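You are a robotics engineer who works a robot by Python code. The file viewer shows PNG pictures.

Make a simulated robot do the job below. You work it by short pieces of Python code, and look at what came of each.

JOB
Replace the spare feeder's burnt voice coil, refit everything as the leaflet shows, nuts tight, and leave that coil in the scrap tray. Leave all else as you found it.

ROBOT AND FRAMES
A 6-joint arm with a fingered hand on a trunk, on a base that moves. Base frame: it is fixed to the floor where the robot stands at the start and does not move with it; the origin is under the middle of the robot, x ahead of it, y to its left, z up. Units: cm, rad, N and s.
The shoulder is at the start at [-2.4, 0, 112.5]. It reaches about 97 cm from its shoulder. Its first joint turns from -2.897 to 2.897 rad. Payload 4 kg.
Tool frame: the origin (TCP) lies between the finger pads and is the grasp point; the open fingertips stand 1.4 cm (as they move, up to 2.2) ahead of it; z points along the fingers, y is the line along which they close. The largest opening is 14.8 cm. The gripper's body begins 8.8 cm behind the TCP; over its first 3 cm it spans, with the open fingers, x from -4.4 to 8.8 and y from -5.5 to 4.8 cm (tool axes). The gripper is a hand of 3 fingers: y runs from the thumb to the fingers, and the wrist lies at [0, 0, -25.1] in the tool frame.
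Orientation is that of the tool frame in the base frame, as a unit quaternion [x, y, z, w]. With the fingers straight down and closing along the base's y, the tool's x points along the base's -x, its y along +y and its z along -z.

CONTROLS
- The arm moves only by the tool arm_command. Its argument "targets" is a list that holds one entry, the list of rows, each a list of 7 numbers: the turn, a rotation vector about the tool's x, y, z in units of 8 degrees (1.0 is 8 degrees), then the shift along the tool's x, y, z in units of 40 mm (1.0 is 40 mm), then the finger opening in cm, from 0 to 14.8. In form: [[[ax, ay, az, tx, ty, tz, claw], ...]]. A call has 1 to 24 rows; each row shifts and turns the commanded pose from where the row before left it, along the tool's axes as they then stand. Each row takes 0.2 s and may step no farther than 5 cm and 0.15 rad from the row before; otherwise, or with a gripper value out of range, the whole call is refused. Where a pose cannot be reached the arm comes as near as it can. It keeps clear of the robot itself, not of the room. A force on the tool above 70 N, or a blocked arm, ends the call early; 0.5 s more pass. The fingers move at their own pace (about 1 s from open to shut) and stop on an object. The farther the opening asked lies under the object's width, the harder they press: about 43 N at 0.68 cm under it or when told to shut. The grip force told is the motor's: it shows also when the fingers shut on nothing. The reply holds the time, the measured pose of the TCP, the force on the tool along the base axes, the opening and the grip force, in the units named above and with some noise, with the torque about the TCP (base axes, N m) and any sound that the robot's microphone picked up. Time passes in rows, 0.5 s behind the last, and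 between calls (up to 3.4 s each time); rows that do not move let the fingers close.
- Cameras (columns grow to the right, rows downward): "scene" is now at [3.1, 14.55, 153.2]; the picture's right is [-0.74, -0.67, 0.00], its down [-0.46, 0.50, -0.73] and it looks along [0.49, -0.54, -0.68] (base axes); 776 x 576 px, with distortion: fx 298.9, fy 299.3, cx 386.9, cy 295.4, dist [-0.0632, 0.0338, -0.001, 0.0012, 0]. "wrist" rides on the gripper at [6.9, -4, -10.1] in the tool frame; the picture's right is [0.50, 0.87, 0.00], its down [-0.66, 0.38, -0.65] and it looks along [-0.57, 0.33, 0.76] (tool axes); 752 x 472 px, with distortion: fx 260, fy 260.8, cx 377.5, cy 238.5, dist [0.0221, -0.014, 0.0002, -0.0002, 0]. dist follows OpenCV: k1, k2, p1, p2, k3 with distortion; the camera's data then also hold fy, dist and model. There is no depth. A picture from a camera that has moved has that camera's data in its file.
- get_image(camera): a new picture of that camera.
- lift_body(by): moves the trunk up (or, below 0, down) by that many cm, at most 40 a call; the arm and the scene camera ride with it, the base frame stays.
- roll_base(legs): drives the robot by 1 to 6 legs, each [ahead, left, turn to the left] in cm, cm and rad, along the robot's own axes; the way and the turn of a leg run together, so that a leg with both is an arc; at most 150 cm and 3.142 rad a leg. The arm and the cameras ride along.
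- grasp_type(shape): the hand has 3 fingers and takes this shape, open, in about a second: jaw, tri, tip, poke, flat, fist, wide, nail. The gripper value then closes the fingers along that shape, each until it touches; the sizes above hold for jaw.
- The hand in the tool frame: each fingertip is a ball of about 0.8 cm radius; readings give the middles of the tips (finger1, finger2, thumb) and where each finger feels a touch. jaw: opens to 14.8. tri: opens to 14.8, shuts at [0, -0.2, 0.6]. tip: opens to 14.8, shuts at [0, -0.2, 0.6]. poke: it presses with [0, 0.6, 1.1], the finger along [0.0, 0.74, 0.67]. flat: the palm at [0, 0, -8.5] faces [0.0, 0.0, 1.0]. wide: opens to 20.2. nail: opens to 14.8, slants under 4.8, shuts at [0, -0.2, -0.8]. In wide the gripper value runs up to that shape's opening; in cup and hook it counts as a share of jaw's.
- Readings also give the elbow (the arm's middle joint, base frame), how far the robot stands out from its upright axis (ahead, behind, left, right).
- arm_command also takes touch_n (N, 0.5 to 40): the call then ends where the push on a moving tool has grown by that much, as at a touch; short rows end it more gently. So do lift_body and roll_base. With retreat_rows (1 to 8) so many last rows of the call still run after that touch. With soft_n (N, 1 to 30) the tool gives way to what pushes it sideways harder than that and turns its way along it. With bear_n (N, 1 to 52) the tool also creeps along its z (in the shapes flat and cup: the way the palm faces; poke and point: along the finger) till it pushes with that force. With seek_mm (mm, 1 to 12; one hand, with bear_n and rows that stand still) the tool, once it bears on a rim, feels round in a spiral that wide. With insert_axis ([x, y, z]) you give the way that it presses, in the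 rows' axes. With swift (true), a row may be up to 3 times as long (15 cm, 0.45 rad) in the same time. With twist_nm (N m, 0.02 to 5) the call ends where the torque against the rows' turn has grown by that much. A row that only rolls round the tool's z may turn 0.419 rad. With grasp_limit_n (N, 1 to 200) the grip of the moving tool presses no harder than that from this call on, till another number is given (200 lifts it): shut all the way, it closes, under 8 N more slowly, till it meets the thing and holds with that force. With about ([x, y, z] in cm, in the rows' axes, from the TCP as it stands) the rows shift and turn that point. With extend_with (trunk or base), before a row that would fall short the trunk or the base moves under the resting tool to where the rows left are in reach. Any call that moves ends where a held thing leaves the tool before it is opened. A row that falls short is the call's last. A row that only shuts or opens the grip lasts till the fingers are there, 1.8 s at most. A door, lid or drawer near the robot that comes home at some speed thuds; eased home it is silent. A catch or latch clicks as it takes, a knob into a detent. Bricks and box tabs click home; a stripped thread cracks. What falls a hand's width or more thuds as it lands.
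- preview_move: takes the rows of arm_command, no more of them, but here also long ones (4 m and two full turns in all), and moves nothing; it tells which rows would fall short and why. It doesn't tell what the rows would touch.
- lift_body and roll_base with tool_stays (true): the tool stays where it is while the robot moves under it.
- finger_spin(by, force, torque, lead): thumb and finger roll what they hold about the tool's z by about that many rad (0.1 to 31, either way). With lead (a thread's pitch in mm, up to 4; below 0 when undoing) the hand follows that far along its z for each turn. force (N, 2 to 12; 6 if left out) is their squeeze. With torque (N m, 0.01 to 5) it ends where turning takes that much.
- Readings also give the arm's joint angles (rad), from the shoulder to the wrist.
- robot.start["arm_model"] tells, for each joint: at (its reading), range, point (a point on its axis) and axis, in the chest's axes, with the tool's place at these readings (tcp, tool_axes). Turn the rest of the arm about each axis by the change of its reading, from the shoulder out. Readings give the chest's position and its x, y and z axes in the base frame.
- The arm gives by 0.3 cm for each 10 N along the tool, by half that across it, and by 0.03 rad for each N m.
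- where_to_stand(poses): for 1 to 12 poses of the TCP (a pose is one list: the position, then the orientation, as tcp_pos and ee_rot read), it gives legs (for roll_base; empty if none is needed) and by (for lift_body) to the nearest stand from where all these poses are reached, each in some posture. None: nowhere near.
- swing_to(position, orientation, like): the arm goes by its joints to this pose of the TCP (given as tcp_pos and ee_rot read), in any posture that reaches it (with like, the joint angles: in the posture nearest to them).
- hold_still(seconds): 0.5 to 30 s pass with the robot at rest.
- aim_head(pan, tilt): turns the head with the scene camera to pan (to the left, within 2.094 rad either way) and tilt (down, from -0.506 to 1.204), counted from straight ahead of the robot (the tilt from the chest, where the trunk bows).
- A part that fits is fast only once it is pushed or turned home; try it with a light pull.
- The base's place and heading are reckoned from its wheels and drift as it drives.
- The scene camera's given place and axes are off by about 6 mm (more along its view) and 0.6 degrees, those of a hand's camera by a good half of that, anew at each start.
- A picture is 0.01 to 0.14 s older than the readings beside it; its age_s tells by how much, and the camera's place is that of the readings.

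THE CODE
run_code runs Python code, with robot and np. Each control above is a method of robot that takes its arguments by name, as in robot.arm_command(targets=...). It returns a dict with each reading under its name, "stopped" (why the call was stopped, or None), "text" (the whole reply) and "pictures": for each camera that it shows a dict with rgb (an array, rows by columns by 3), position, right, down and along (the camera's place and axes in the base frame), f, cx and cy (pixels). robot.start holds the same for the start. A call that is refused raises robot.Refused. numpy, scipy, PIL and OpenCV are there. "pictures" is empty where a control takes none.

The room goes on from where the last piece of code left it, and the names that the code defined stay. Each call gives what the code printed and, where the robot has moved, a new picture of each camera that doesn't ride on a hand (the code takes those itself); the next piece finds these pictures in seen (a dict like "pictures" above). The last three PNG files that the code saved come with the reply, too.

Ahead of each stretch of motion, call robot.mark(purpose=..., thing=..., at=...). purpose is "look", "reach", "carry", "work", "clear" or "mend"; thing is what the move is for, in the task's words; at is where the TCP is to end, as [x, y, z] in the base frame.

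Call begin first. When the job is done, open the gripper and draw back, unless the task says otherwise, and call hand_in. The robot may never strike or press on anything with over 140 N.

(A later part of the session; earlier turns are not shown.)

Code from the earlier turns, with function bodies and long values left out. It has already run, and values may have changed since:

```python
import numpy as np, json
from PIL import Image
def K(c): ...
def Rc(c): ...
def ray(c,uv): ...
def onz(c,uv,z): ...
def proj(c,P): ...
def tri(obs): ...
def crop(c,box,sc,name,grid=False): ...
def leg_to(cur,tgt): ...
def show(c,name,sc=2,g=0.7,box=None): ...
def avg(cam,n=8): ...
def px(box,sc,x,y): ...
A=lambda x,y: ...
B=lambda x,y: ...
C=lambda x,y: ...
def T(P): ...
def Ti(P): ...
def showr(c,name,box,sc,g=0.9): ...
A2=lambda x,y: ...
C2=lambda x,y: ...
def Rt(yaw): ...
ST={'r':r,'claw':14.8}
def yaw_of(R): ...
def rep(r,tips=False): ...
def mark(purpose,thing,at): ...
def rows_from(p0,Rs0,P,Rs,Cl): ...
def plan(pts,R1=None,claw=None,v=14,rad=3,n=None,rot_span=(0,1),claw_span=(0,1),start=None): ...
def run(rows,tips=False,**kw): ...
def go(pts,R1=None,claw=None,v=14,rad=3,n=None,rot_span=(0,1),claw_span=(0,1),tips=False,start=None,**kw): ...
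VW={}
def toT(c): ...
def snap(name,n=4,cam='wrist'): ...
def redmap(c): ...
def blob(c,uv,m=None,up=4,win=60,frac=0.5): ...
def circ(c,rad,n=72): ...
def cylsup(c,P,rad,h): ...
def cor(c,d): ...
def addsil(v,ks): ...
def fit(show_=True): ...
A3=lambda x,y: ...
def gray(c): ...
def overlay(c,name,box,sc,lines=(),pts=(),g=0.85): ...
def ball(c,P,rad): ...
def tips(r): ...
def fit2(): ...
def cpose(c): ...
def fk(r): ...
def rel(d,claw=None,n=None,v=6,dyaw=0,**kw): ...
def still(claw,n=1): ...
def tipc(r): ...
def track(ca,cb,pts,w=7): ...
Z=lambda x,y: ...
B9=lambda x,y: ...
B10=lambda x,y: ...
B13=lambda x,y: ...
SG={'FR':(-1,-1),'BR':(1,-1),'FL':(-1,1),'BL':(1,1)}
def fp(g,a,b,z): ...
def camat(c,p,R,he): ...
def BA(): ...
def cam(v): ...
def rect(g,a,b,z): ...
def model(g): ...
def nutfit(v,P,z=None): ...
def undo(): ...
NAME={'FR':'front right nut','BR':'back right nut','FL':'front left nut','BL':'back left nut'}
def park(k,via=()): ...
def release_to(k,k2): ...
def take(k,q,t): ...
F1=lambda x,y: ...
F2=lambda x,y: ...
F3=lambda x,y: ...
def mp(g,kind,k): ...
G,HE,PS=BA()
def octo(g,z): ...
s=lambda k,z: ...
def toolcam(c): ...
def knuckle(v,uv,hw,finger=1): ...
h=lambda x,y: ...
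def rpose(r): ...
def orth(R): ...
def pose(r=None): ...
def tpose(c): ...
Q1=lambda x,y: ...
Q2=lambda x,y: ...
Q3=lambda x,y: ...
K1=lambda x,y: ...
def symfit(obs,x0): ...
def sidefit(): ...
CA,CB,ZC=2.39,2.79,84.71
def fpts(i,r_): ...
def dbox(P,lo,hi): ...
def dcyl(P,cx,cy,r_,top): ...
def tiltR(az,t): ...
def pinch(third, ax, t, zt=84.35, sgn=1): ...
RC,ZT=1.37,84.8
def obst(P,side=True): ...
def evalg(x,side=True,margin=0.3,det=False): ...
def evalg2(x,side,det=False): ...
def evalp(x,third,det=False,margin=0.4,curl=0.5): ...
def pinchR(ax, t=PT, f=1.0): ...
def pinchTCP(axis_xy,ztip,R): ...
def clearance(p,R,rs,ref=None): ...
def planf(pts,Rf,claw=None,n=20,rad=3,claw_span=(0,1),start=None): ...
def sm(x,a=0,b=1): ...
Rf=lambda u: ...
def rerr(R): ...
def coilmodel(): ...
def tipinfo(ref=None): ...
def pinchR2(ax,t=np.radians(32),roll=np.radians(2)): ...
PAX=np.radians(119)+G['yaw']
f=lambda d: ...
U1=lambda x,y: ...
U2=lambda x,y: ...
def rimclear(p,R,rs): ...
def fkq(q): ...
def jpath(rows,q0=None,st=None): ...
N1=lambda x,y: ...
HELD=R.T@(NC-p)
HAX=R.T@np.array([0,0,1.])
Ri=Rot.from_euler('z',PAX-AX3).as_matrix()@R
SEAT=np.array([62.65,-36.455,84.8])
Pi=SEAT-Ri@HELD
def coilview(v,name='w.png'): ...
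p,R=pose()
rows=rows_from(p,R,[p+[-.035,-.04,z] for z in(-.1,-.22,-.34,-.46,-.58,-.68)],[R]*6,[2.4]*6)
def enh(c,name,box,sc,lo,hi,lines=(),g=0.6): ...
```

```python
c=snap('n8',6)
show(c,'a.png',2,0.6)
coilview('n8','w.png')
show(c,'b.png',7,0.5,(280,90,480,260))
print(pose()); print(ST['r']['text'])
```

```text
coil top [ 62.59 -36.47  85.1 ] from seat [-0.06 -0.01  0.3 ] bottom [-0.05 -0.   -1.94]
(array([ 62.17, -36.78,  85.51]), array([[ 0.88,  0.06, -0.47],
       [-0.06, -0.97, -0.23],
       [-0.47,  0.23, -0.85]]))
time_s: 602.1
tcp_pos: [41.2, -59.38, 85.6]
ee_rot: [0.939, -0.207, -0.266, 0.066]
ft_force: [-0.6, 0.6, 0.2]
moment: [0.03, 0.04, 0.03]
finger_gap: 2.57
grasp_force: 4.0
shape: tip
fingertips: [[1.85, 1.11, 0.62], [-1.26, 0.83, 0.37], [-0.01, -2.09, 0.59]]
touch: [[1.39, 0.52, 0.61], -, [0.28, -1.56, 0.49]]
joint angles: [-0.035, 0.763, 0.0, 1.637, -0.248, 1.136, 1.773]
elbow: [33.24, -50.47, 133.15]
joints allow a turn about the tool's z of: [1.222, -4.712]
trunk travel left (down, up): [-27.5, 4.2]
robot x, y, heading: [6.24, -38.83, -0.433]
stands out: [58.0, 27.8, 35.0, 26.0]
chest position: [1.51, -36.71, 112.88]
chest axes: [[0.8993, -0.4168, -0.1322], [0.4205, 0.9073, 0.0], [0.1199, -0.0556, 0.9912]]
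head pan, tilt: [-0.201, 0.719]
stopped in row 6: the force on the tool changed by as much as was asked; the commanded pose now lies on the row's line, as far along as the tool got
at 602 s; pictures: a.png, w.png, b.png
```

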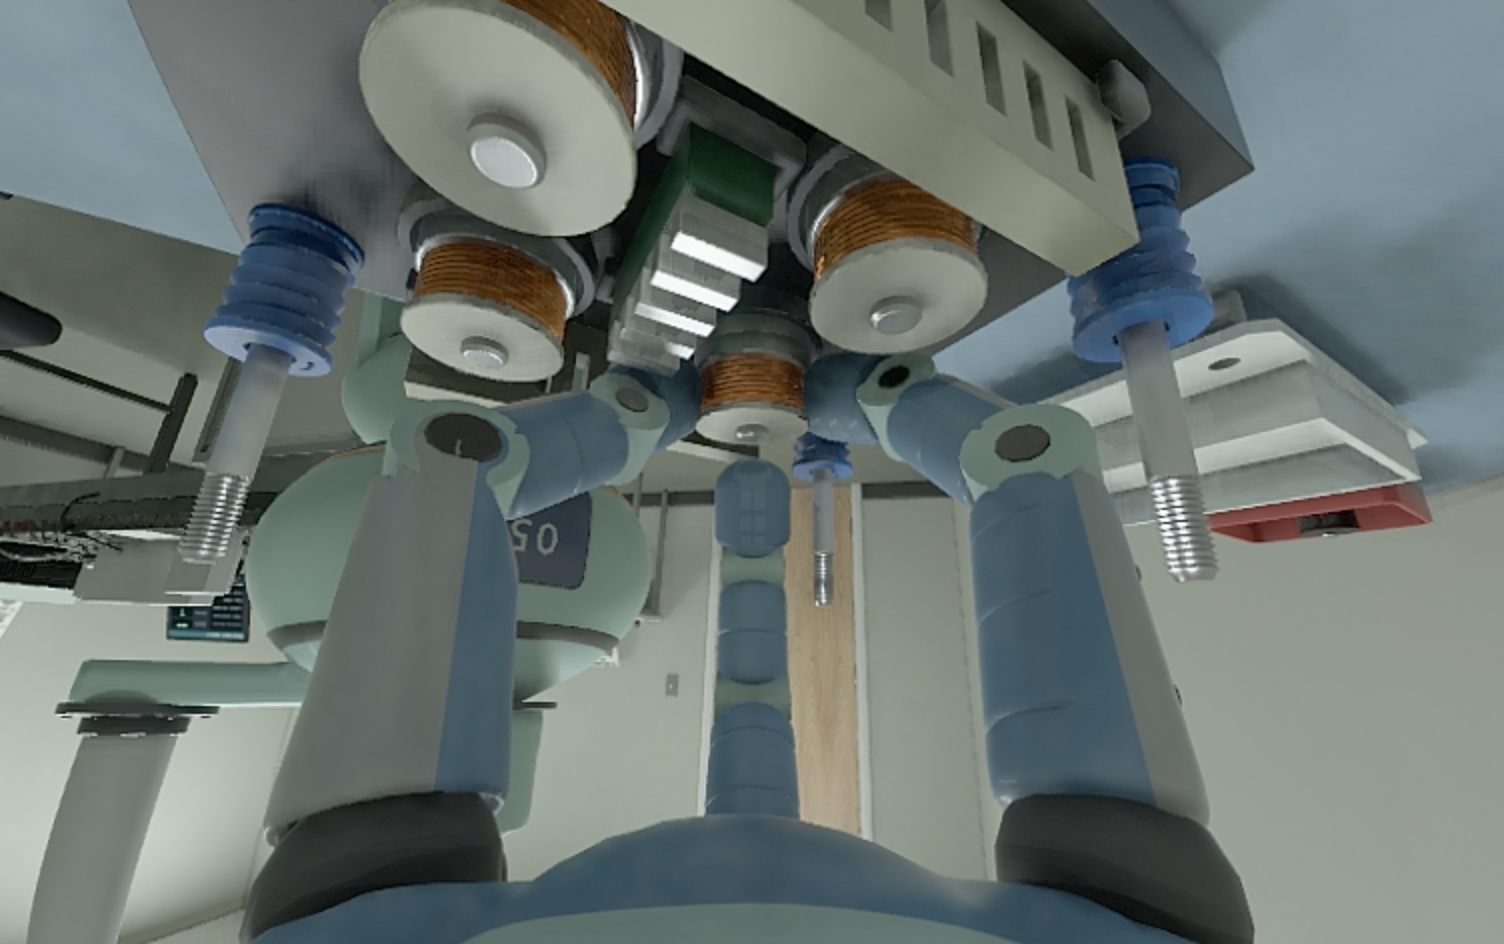

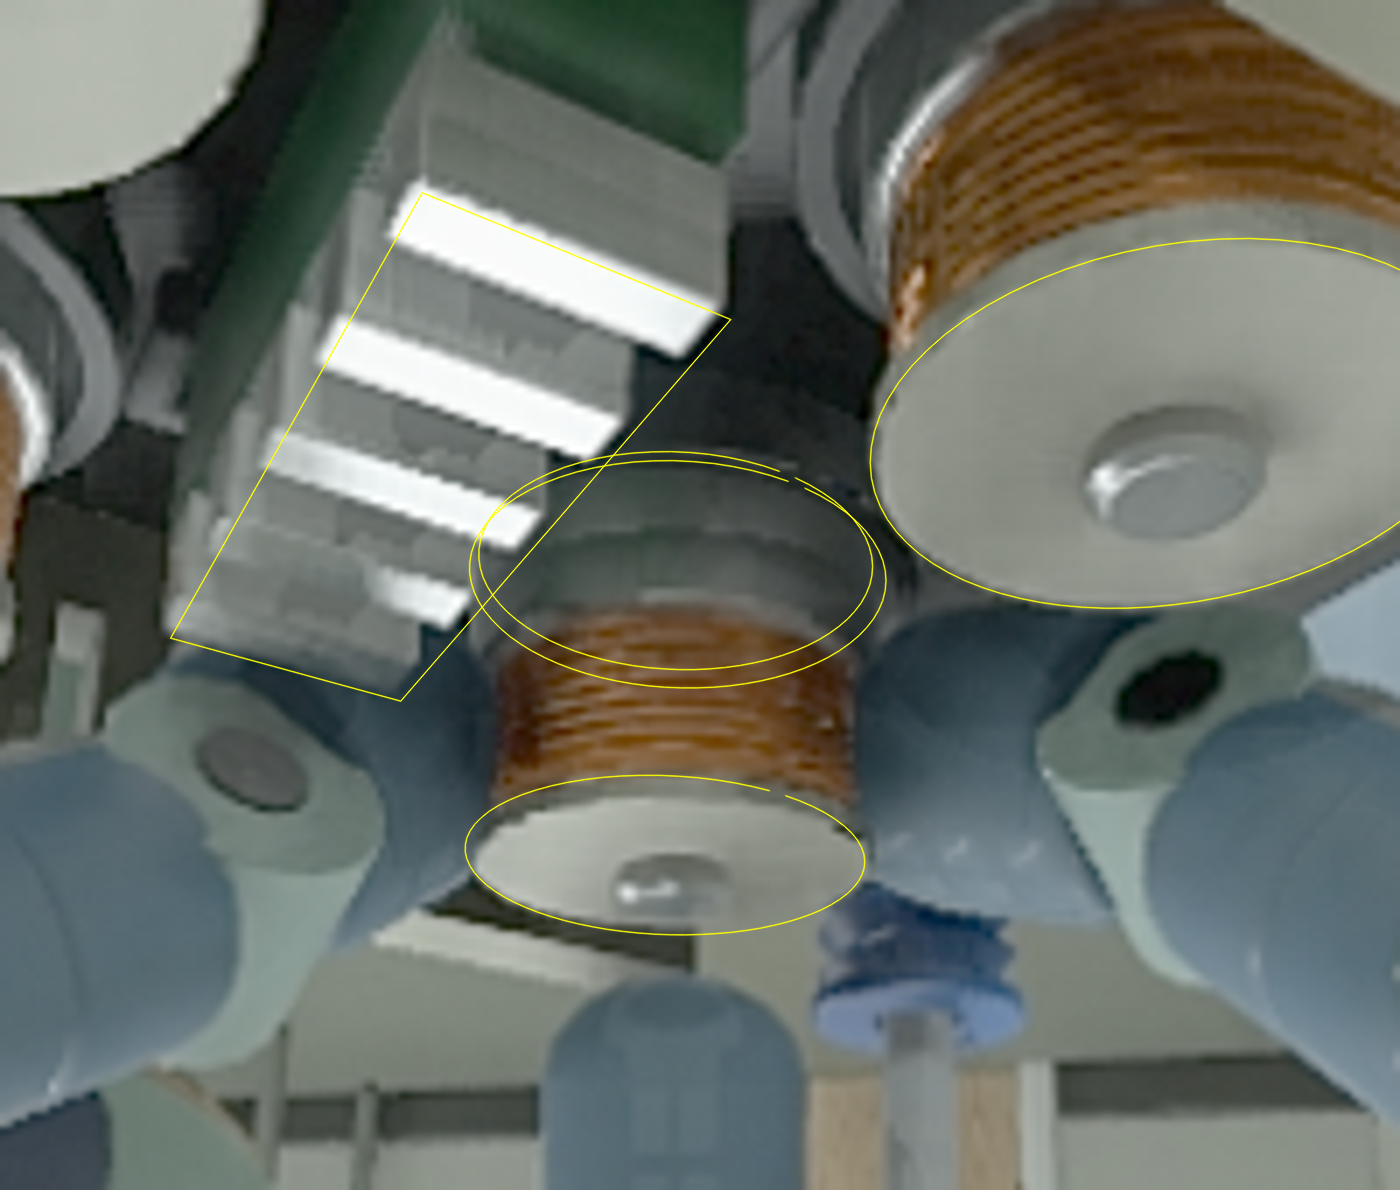

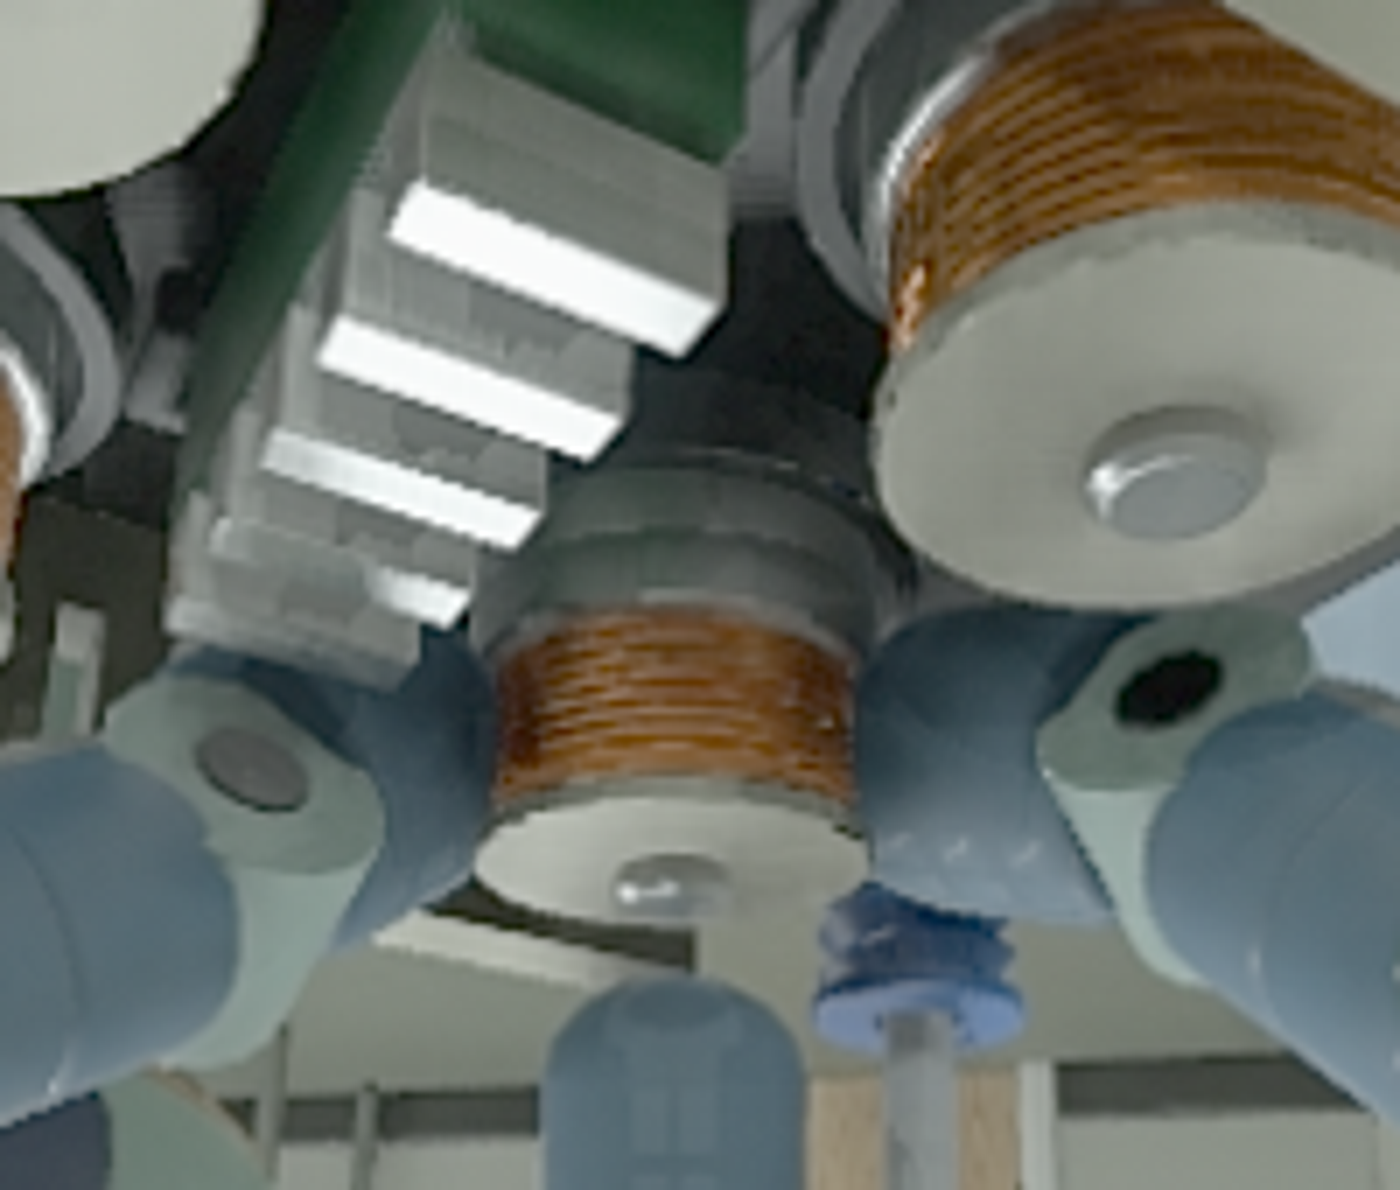

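```python
ims=[]
for v in ['c7','n6','n8']:
    c=cam(v); print(v,tpose(VW[v])[0])
    a=c['rgb'][130:235,330:430].astype(float)
    a=np.clip(a/140.,0,1)**0.6*255
    ims.append(np.array(Image.fromarray(a.astype(np.uint8)).resize((600,630),Image.BICUBIC)))
Image.fromarray(np.hstack(ims)).save('a.png')
```

```text
c7 [ 62.26 -36.75  85.33]
n6 [ 62.28 -36.75  85.89]
n8 [ 62.16 -36.79  85.51]
at 602 s; pictures: a.png
```

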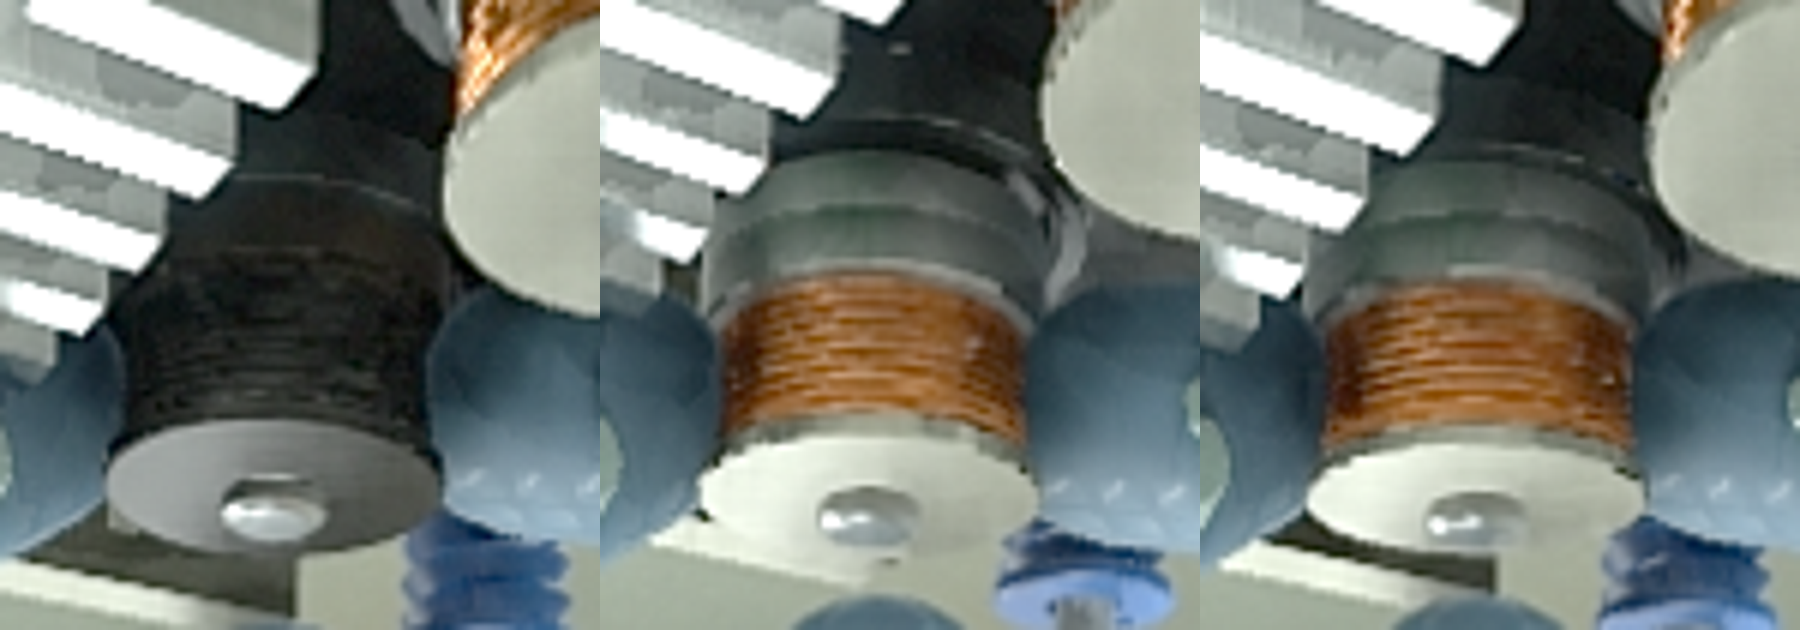

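```python
p,R=pose()
tg=np.array([62.26,-36.74,85.15])
mark('work','new voice coil',tg)
r=go([p+np.r_[(tg-p)[:2],-0.06],tg],Ri,n=5,rad=0.05,touch_n=3)
c=snap('n9',6); coilview('n9')
ims=[]
for v in ['c7','n8','n9']:
    c=cam(v); print(v,tpose(VW[v])[0])
    a=c['rgb'][130:235,330:430].astype(float)
    a=np.clip(a/140.,0,1)**0.6*255
    ims.append(np.array(Image.fromarray(a.astype(np.uint8)).resize((600,630),Image.BICUBIC)))
Image.fromarray(np.hstack(ims)).save('a.png')
```

```text
t=603.5 p [ 62.3  -36.72  85.4 ] yaw 3.067 tilt [-0.474, -0.234] F [-0.91  0.79  0.9 ] M [0.01 0.04 0.  ] gap 2.63 gf 3.7 | stop: stopped in row 4: the force on the tool changed by as much as was asked; the commanded pose now lies on the row's line, as far along as the tool got
     touch: [[1.37, 0.65, 0.57], [-1.19, 0.88, 1.29], [0.24, -1.61, 0.49]]
     joints allow a turn about the tool's z of: [1.222, -4.712]
     stopped in row 4: the force on the tool changed by as much as was asked; the commanded pose now lies on the row's line, as far along as the tool got
coil top [ 62.71 -36.4   84.99] from seat [0.06 0.05 0.19] bottom [ 0.07  0.06 -2.05]
c7 [ 62.26 -36.75  85.33]
n8 [ 62.16 -36.79  85.51]
n9 [ 62.28 -36.72  85.41]
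at 604 s; pictures: scene, w.png, a.png
```

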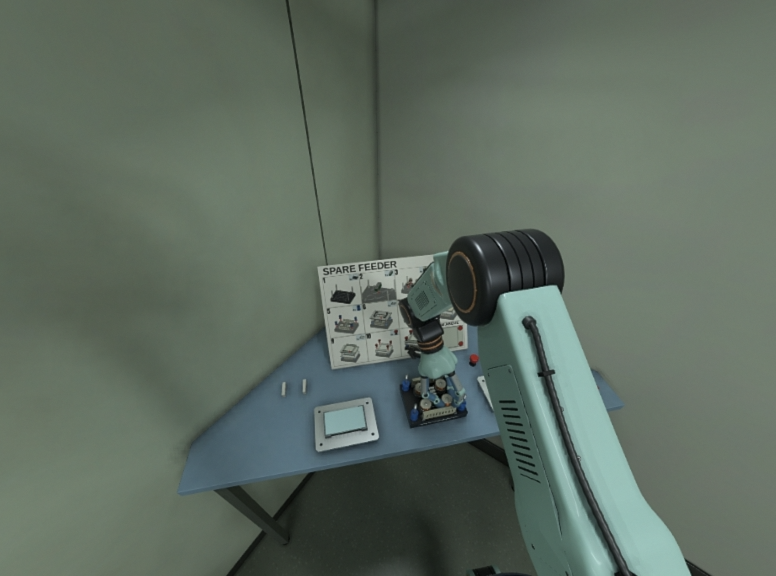

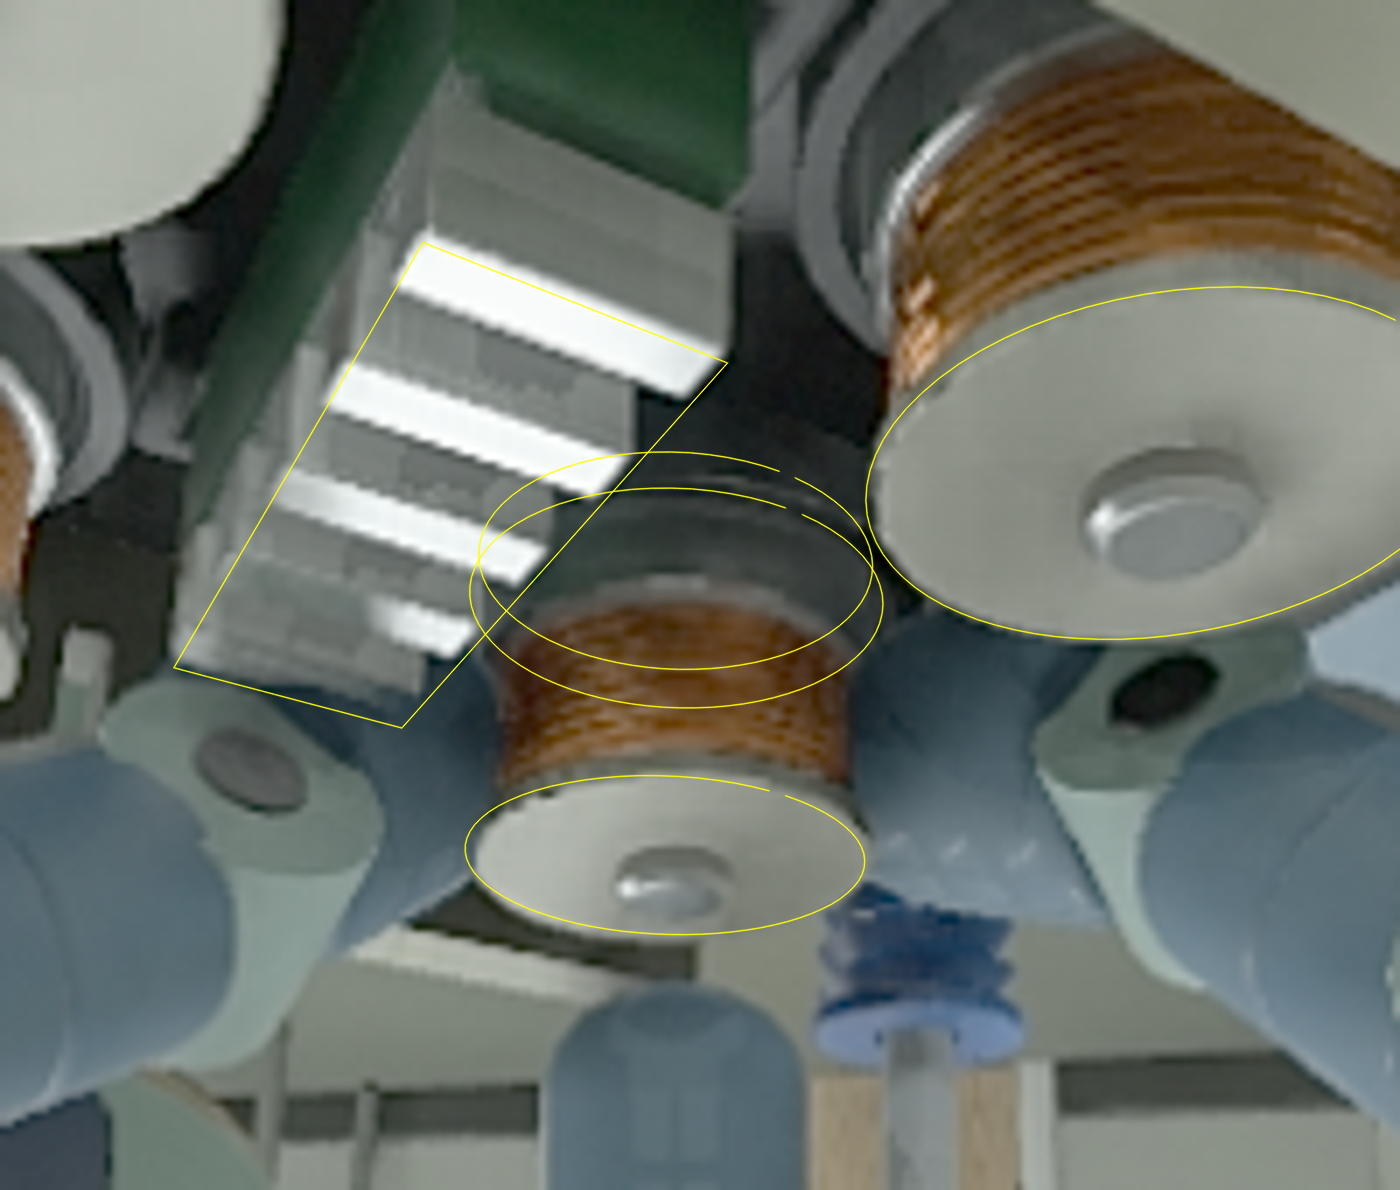

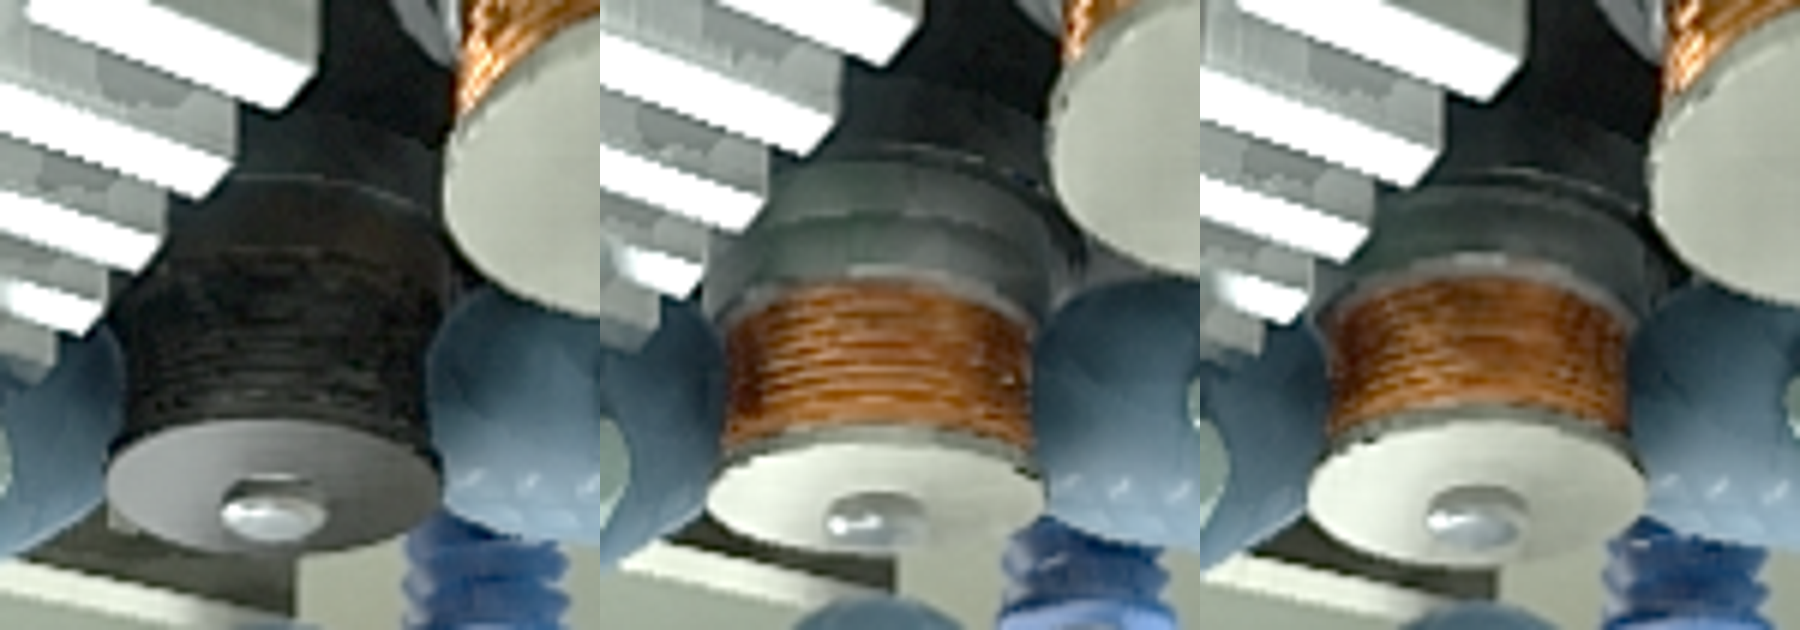

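```python
p,R=pose()
mark('clear','new voice coil',p+[0,0,0.15])
r=go([p+[-0.02,-0.01,0.15]],Ri,claw=3.9,n=4,tips=True)
c=snap('n10',6)
overlay(cam('n10'),'w.png',(280,90,480,260),7,[circ(SEAT,1.35),circ(np.r_[SEAT[:2],85.07],0.38),rect(G,2,.7,84.68),circ(fp(G,CA,-CB,ZT),1.35)],g=0.5)
overlay(cam('c7'),'b.png',(280,90,480,260),7,[circ(SEAT,1.35),circ(np.r_[SEAT[:2],85.07],0.38),rect(G,2,.7,84.68),circ(fp(G,CA,-CB,ZT),1.35)],g=0.5)
```

```text
t=604.7 p [ 62.27 -36.63  85.49] yaw 3.069 tilt [-0.481, -0.232] F [-0.75  0.2  -0.1 ] M [ 0.02 -0.   -0.07] gap 3.91 gf 0.0 | stop: None
     fingertips: [[2.38, 1.38, 0.63], [-2.28, 1.31, 0.47], [-0.01, -2.85, 0.59]]
     joints allow a turn about the tool's z of: [1.222, -4.712]
at 605 s; pictures: scene, w.png, b.png
```

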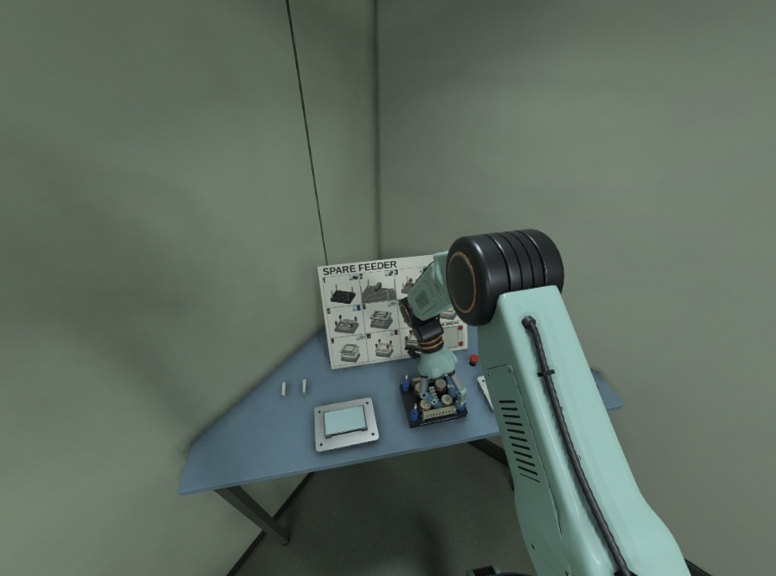

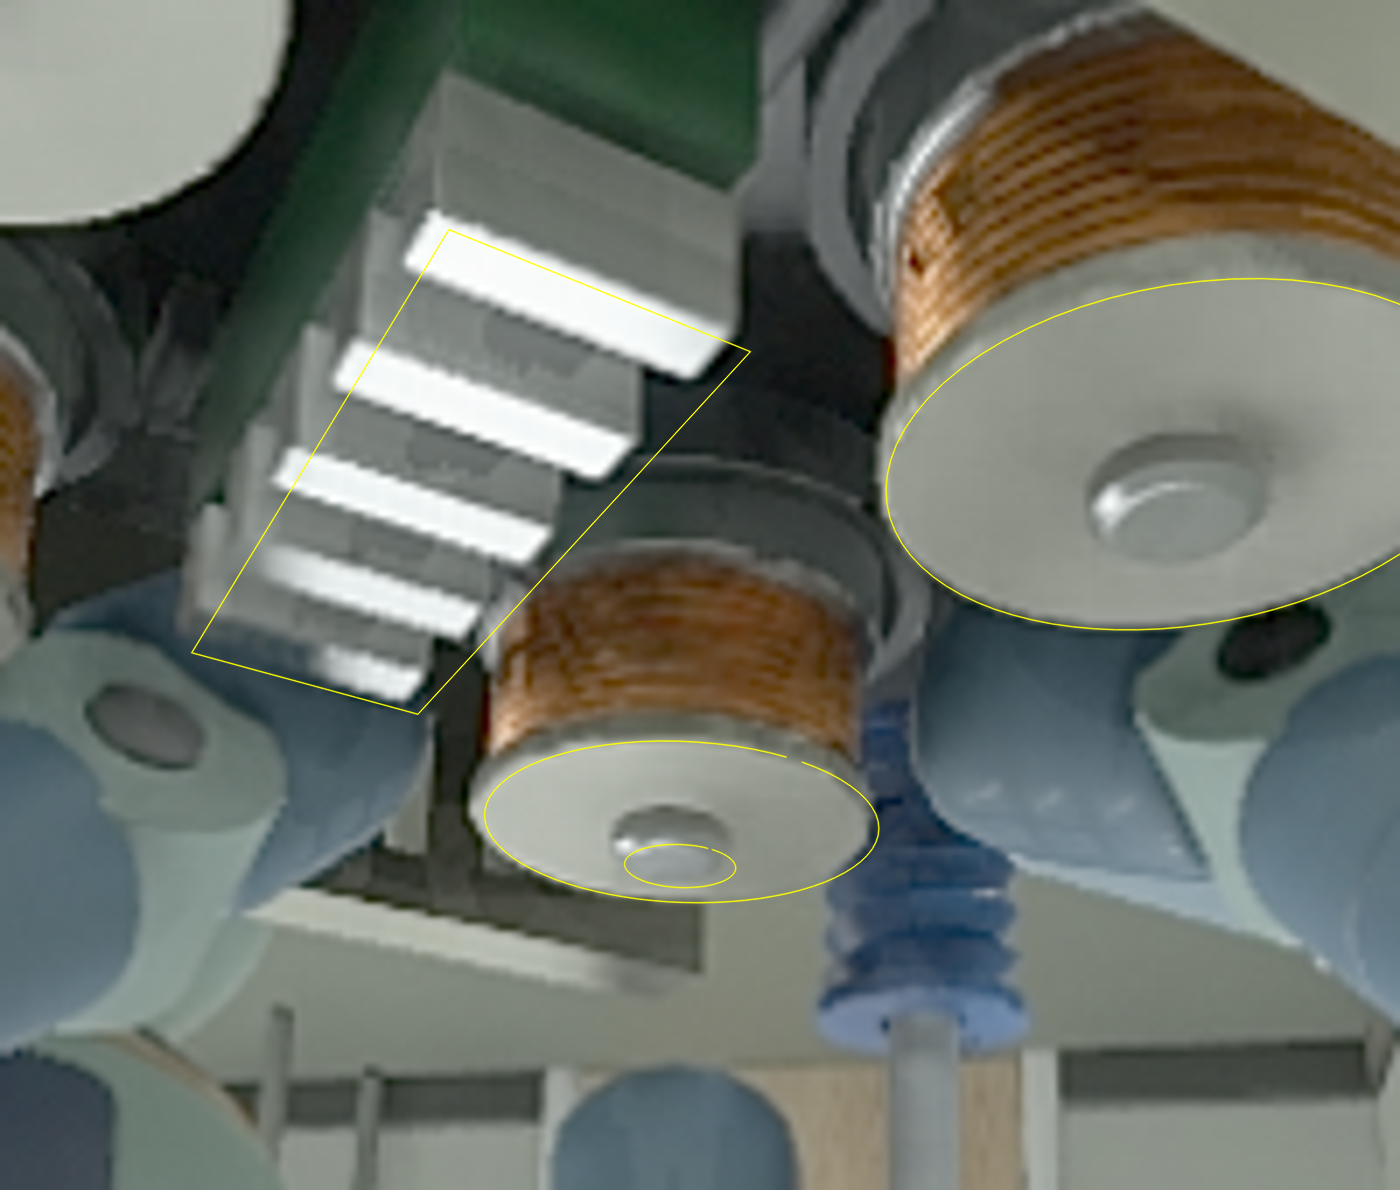

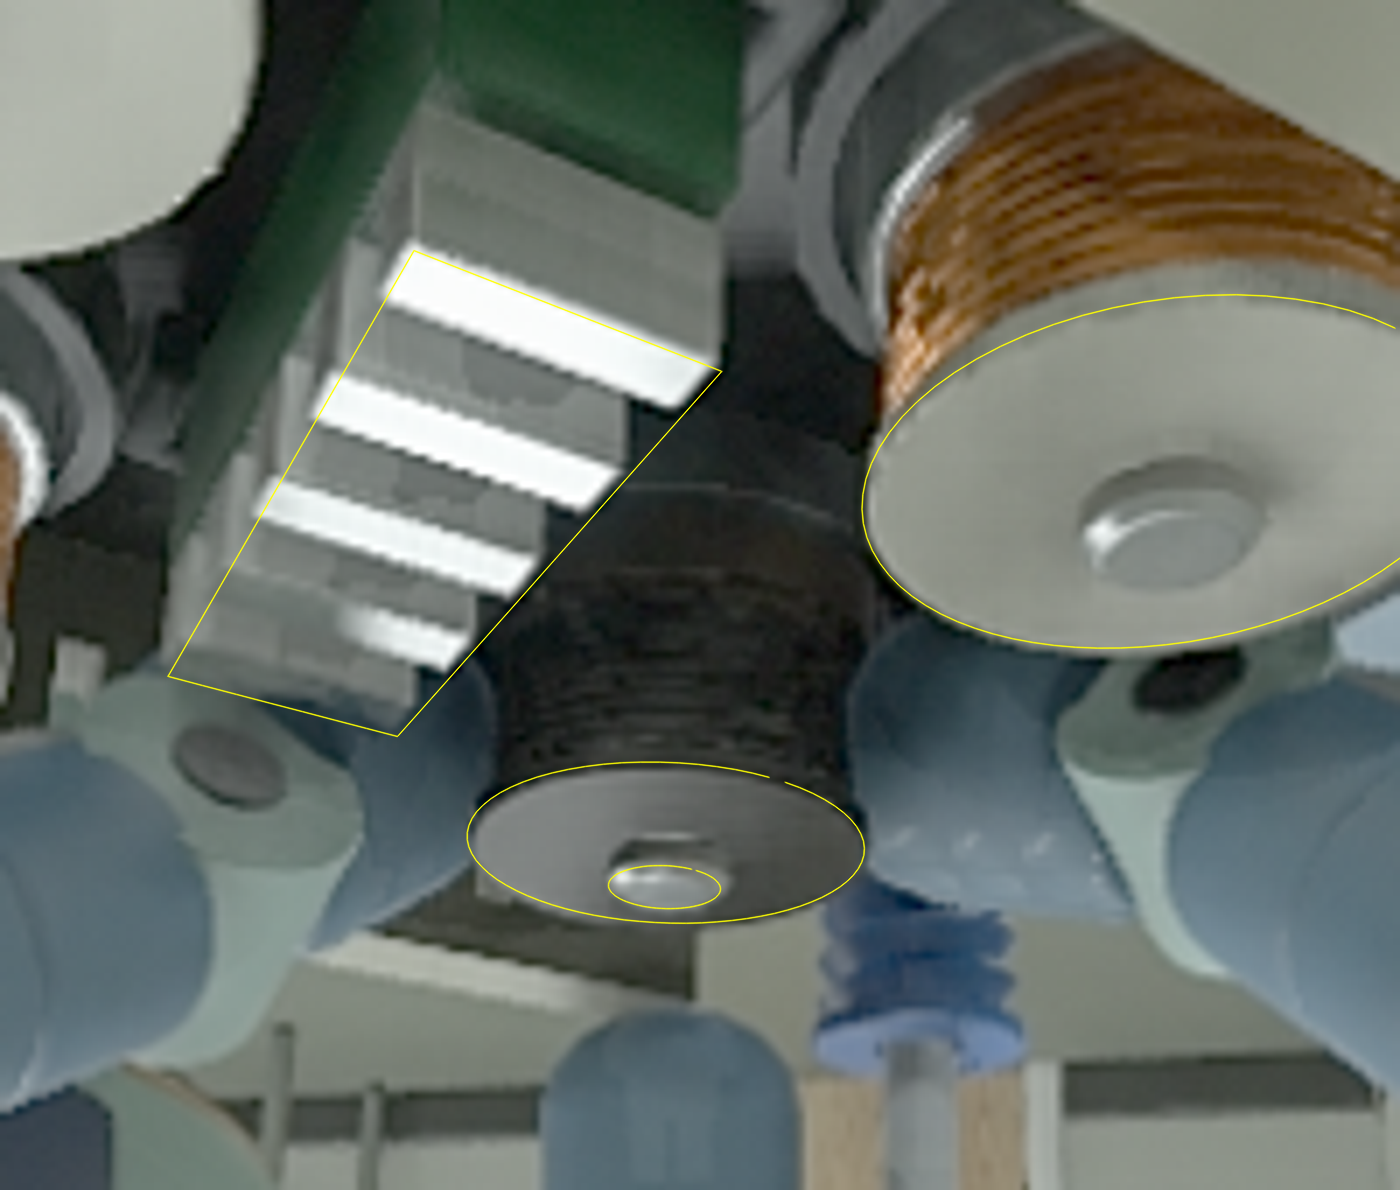

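```python
for v in ['p1','p2','p3','p4','p5','p6','p7']:
    p,R=tpose(VW[v]); print(v,p,'%.4f'%yaw_of(R),VW[v]['r']['finger_gap'],[l for l in VW[v]['r']['text'].split('\n') if l.startswith('touch') or l.startswith('fingertips')])
def mont(vs,name,sc=1.3,g=0.6,cols=2):
    ims=[np.array(Image.fromarray((np.clip(VW[v]['rgb']/255.,0,1)**g*255).astype(np.uint8)).resize((int(752*sc),int(472*sc)),Image.BICUBIC)) for v in vs]
    Image.fromarray(np.vstack([np.hstack(ims[i:i+cols]) for i in range(0,len(ims),cols)])).save(name)
mont(['p3','p4','p6','p7'],'a.png')
print(G,PAX,SG,NAME)
```

```text
p1 [ 65.01 -34.39  90.89] 0.0048 14.73 ['fingertips: [[7.18, 4.1, 0.57], [-6.93, 3.97, 0.61], [0.08, -8.19, 0.63]]']
p2 [ 64.94 -34.39  85.91] 0.0045 14.73 ['fingertips: [[7.18, 4.1, 0.57], [-6.93, 3.97, 0.61], [0.08, -8.19, 0.63]]']
p3 [ 65.03 -34.51  85.95] 0.0048 13.3 ['fingertips: [[6.18, 3.46, 0.8], [-6.33, 3.36, 0.74], [-0.01, -7.13, 0.84]]', 'touch: [[5.75, 3.34, 0.59], [-5.71, 3.5, 0.55], [0.0, -6.58, 0.54]]']
p4 [ 64.96 -34.38  90.78] 0.0047 13.27 ['fingertips: [[6.2, 3.58, 0.8], [-6.23, 3.76, 0.68], [0.02, -6.93, 0.91]]', 'touch: [[5.68, 3.57, 0.66], [-5.71, 3.69, 0.68], [-0.07, -6.28, 0.64]]']
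p5 [ 63.26 -11.72  82.98] 0.0046 13.27 ['fingertips: [[6.15, 3.62, 0.88], [-6.38, 3.7, 0.67], [0.03, -6.85, 0.8]]', 'touch: [[5.48, 3.54, 0.65], [-5.8, 3.67, 0.54], [-0.03, -6.31, 0.69]]']
p6 [ 63.3  -11.69  82.04] 0.0044 13.19 ['fingertips: [[6.15, 3.62, 0.88], [-6.17, 3.7, 0.7], [0.03, -6.85, 0.8]]', 'touch: [[5.56, 3.63, 0.67], [-5.76, 3.63, 0.54], [0.07, -6.32, 0.62]]']
p7 [ 63.26 -11.82  81.92] 0.0045 14.77 ['fingertips: [[7.12, 4.1, 0.57], [-7.12, 4.11, 0.57], [0.02, -8.17, 0.67]]']
{'cx': np.float64(65.03439739632027), 'cy': np.float64(-33.65700327811621), 'yaw': np.float64(0.004111210565971003), 'sa': np.float64(4.206316960917229), 'sb': np.float64(6.200082121868076), 'zn': np.float64(90.9130293586473), 'rn': np.float64(1.242117906722191), 'hn': np.float64(0.988674386444388), 'wa': np.float64(5.4780193230289544), 'wb': np.float64(4.7728438465386285), 'zw': np.float64(89.56564630111406), 'ba': np.float64(5.680776715514973), 'bb': np.float64(7.494147301220818), 'zt': np.float64(80.2129924108977), 'zb': np.float64(82.56243299556971), 'zs': np.float64(88.93171256769206), 'bias': np.float64(-0.756408641493622), 'fa': np.float64(5.673410721500043), 'fb': np.float64(7.5028082003418755), 'ch': np.float64(0.48556302816515184), 'zf': np.float64(87.7772925602952), 'zg': np.float64(87.43438262716883), 'zp': np.float64(85.83729554480112), 'zq': np.float64(85.28393869933937)} 2.081053020439223 {'FR': (-1, -1), 'BR': (1, -1), 'FL': (-1, 1), 'BL': (1, 1)} {'FR': 'front right nut', 'BR': 'back right nut', 'FL': 'front left nut', 'BL': 'back left nut'}
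at 605 s; pictures: a.png
```

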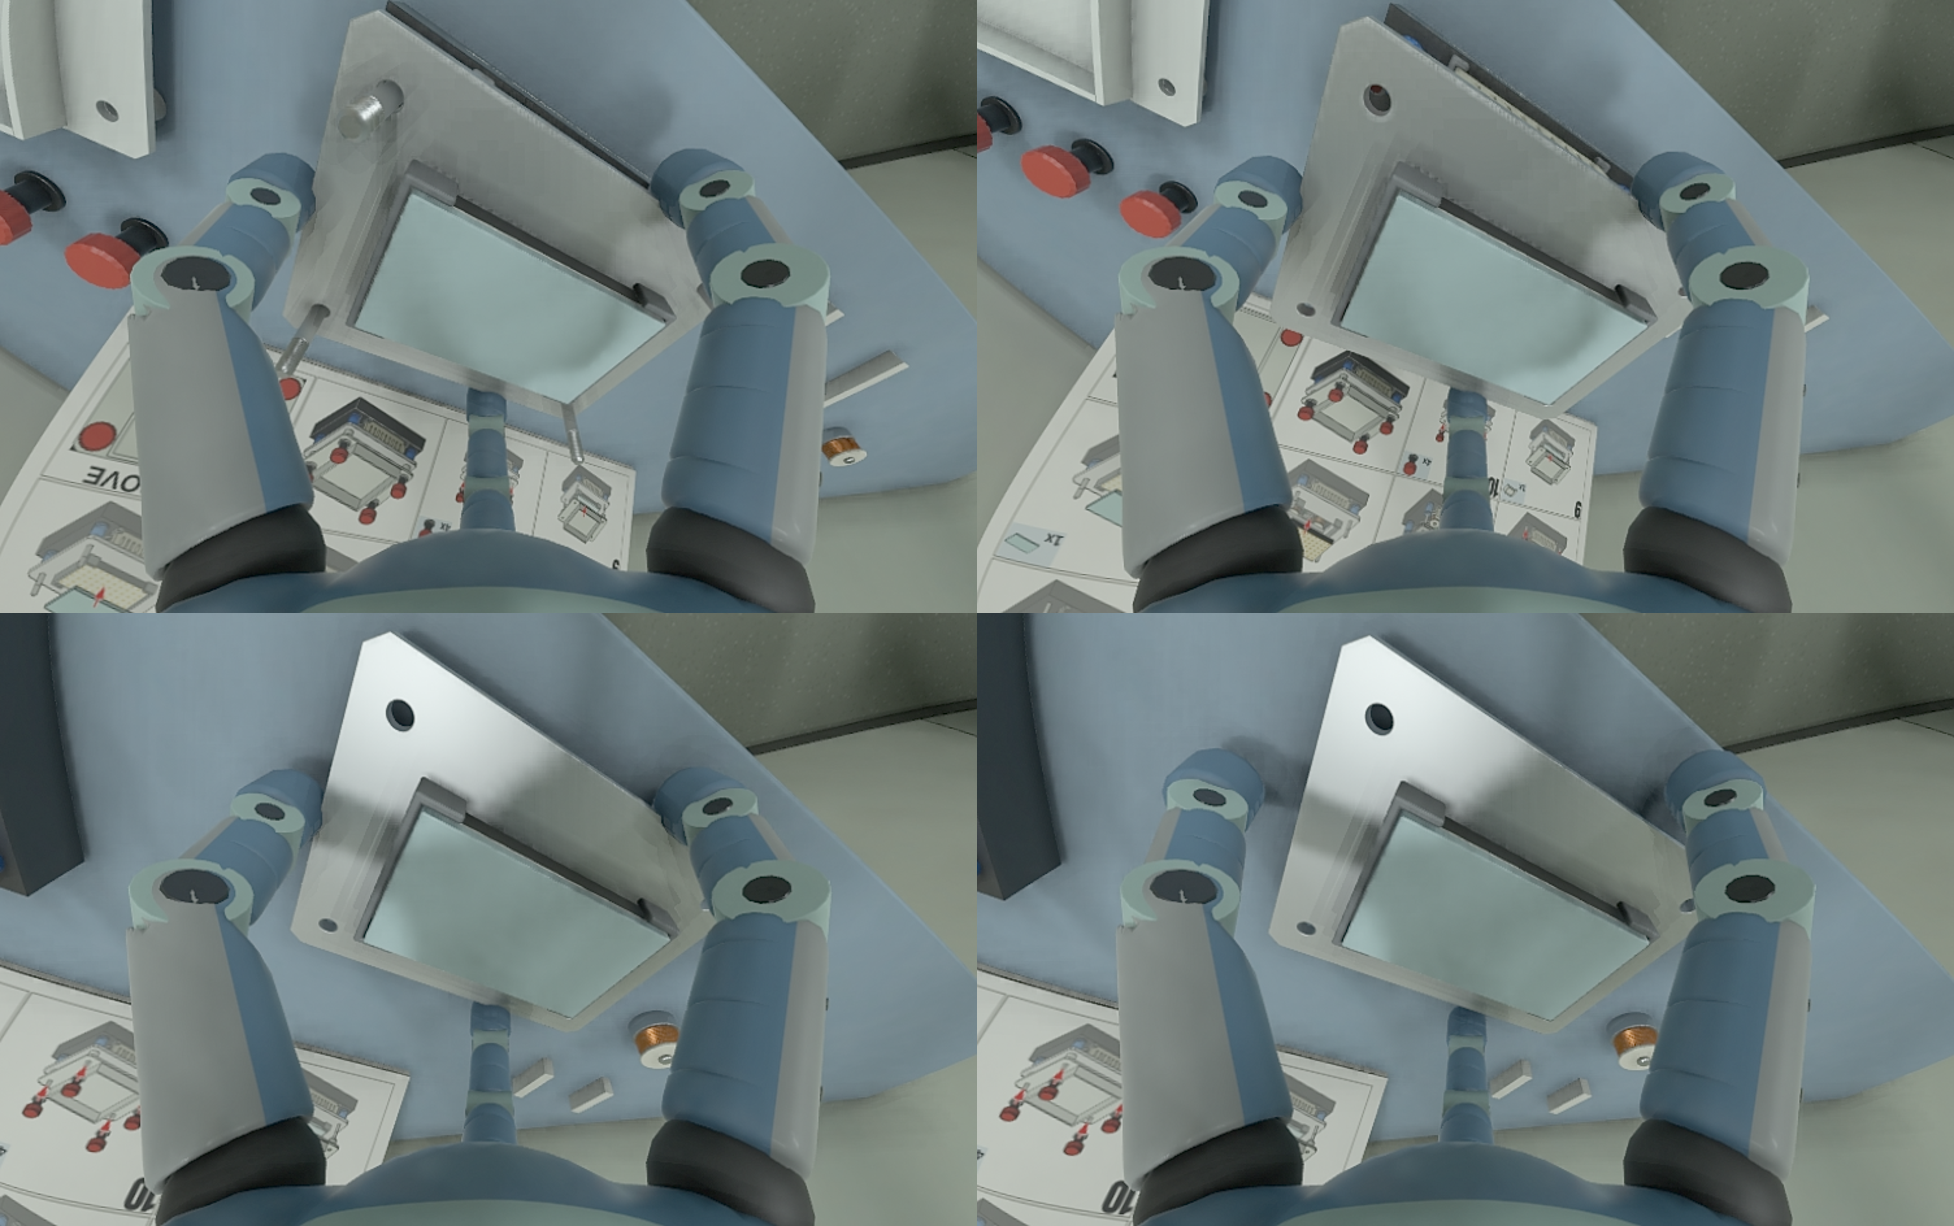

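```python
p,R=pose()
t0=np.arccos(-R[2,2]); az=np.arctan2(-R[1,2],-R[0,2]); Ry=tiltR(az,t0).T@R; y0=yaw_of(Ry); y0=y0-2*np.pi if y0>0 else y0
print(np.degrees([t0,az,y0]))
rowsA=plan([p+[0,0,7.2]],R,3.9,v=12)
pA=p+[0,0,7.2]
# measure the parked platform in p7
GP=dict(G); GP['cx']=63.3; GP['cy']=-10.62
overlay(cam('p7'),'a.png',(180,0,640,360),4,[octo(GP,81.83)]+[circ(fp(GP,SG[k][0]*G['sa'],SG[k][1]*G['sb'],81.83),0.35) for k in SG],g=0.7)
overlay(cam('p2'),'b.png',(180,0,640,360),4,[octo(G,G['zp'])]+[circ(fp(G,SG[k][0]*G['sa'],SG[k][1]*G['sb'],G['zp']),0.35) for k in SG],g=0.7)
tgt=np.array([63.3,-11.55,86.5])
Rf=lambda x: tiltR(az,t0*(1-sm(x,0,0.6)))@Rt(y0+(0.004-y0)*sm(x,0,0.92))
rowsB=planf([pA+[0,2,1.0],[63.3,-11.55,94],tgt],Rf,14.8,n=22,rad=5,claw_span=(0.3,0.85),start=(pA,R))
print(len(rowsA),max(np.linalg.norm(r_[:3])*np.radians(8) for r_ in rowsB))
Q=jpath(rowsA+rowsB); print(np.round(Q[::3],2))
```

```text
[  32.28   25.74 -180.18]
5 0.2150661457532674
[[-0.04  0.76  0.    1.63 -0.24  1.16  1.77]
 [-0.04  0.64  0.    1.64 -0.23  1.26  1.74]
 [-0.04  0.61  0.    1.66 -0.22  1.24  1.66]
 [-0.08  0.51  0.    1.78 -0.16  1.08  1.24]
 [-0.17  0.43  0.    1.88 -0.1   0.9   0.68]
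 [-0.27  0.37  0.    1.97 -0.07  0.71  0.13]
 [-0.38  0.39  0.    1.94 -0.08  0.69 -0.37]
 [-0.46  0.49  0.    1.88 -0.1   0.65 -0.83]
 [-0.46  0.56  0.    1.88 -0.11  0.58 -1.04]]
at 605 s; pictures: a.png, b.png
```

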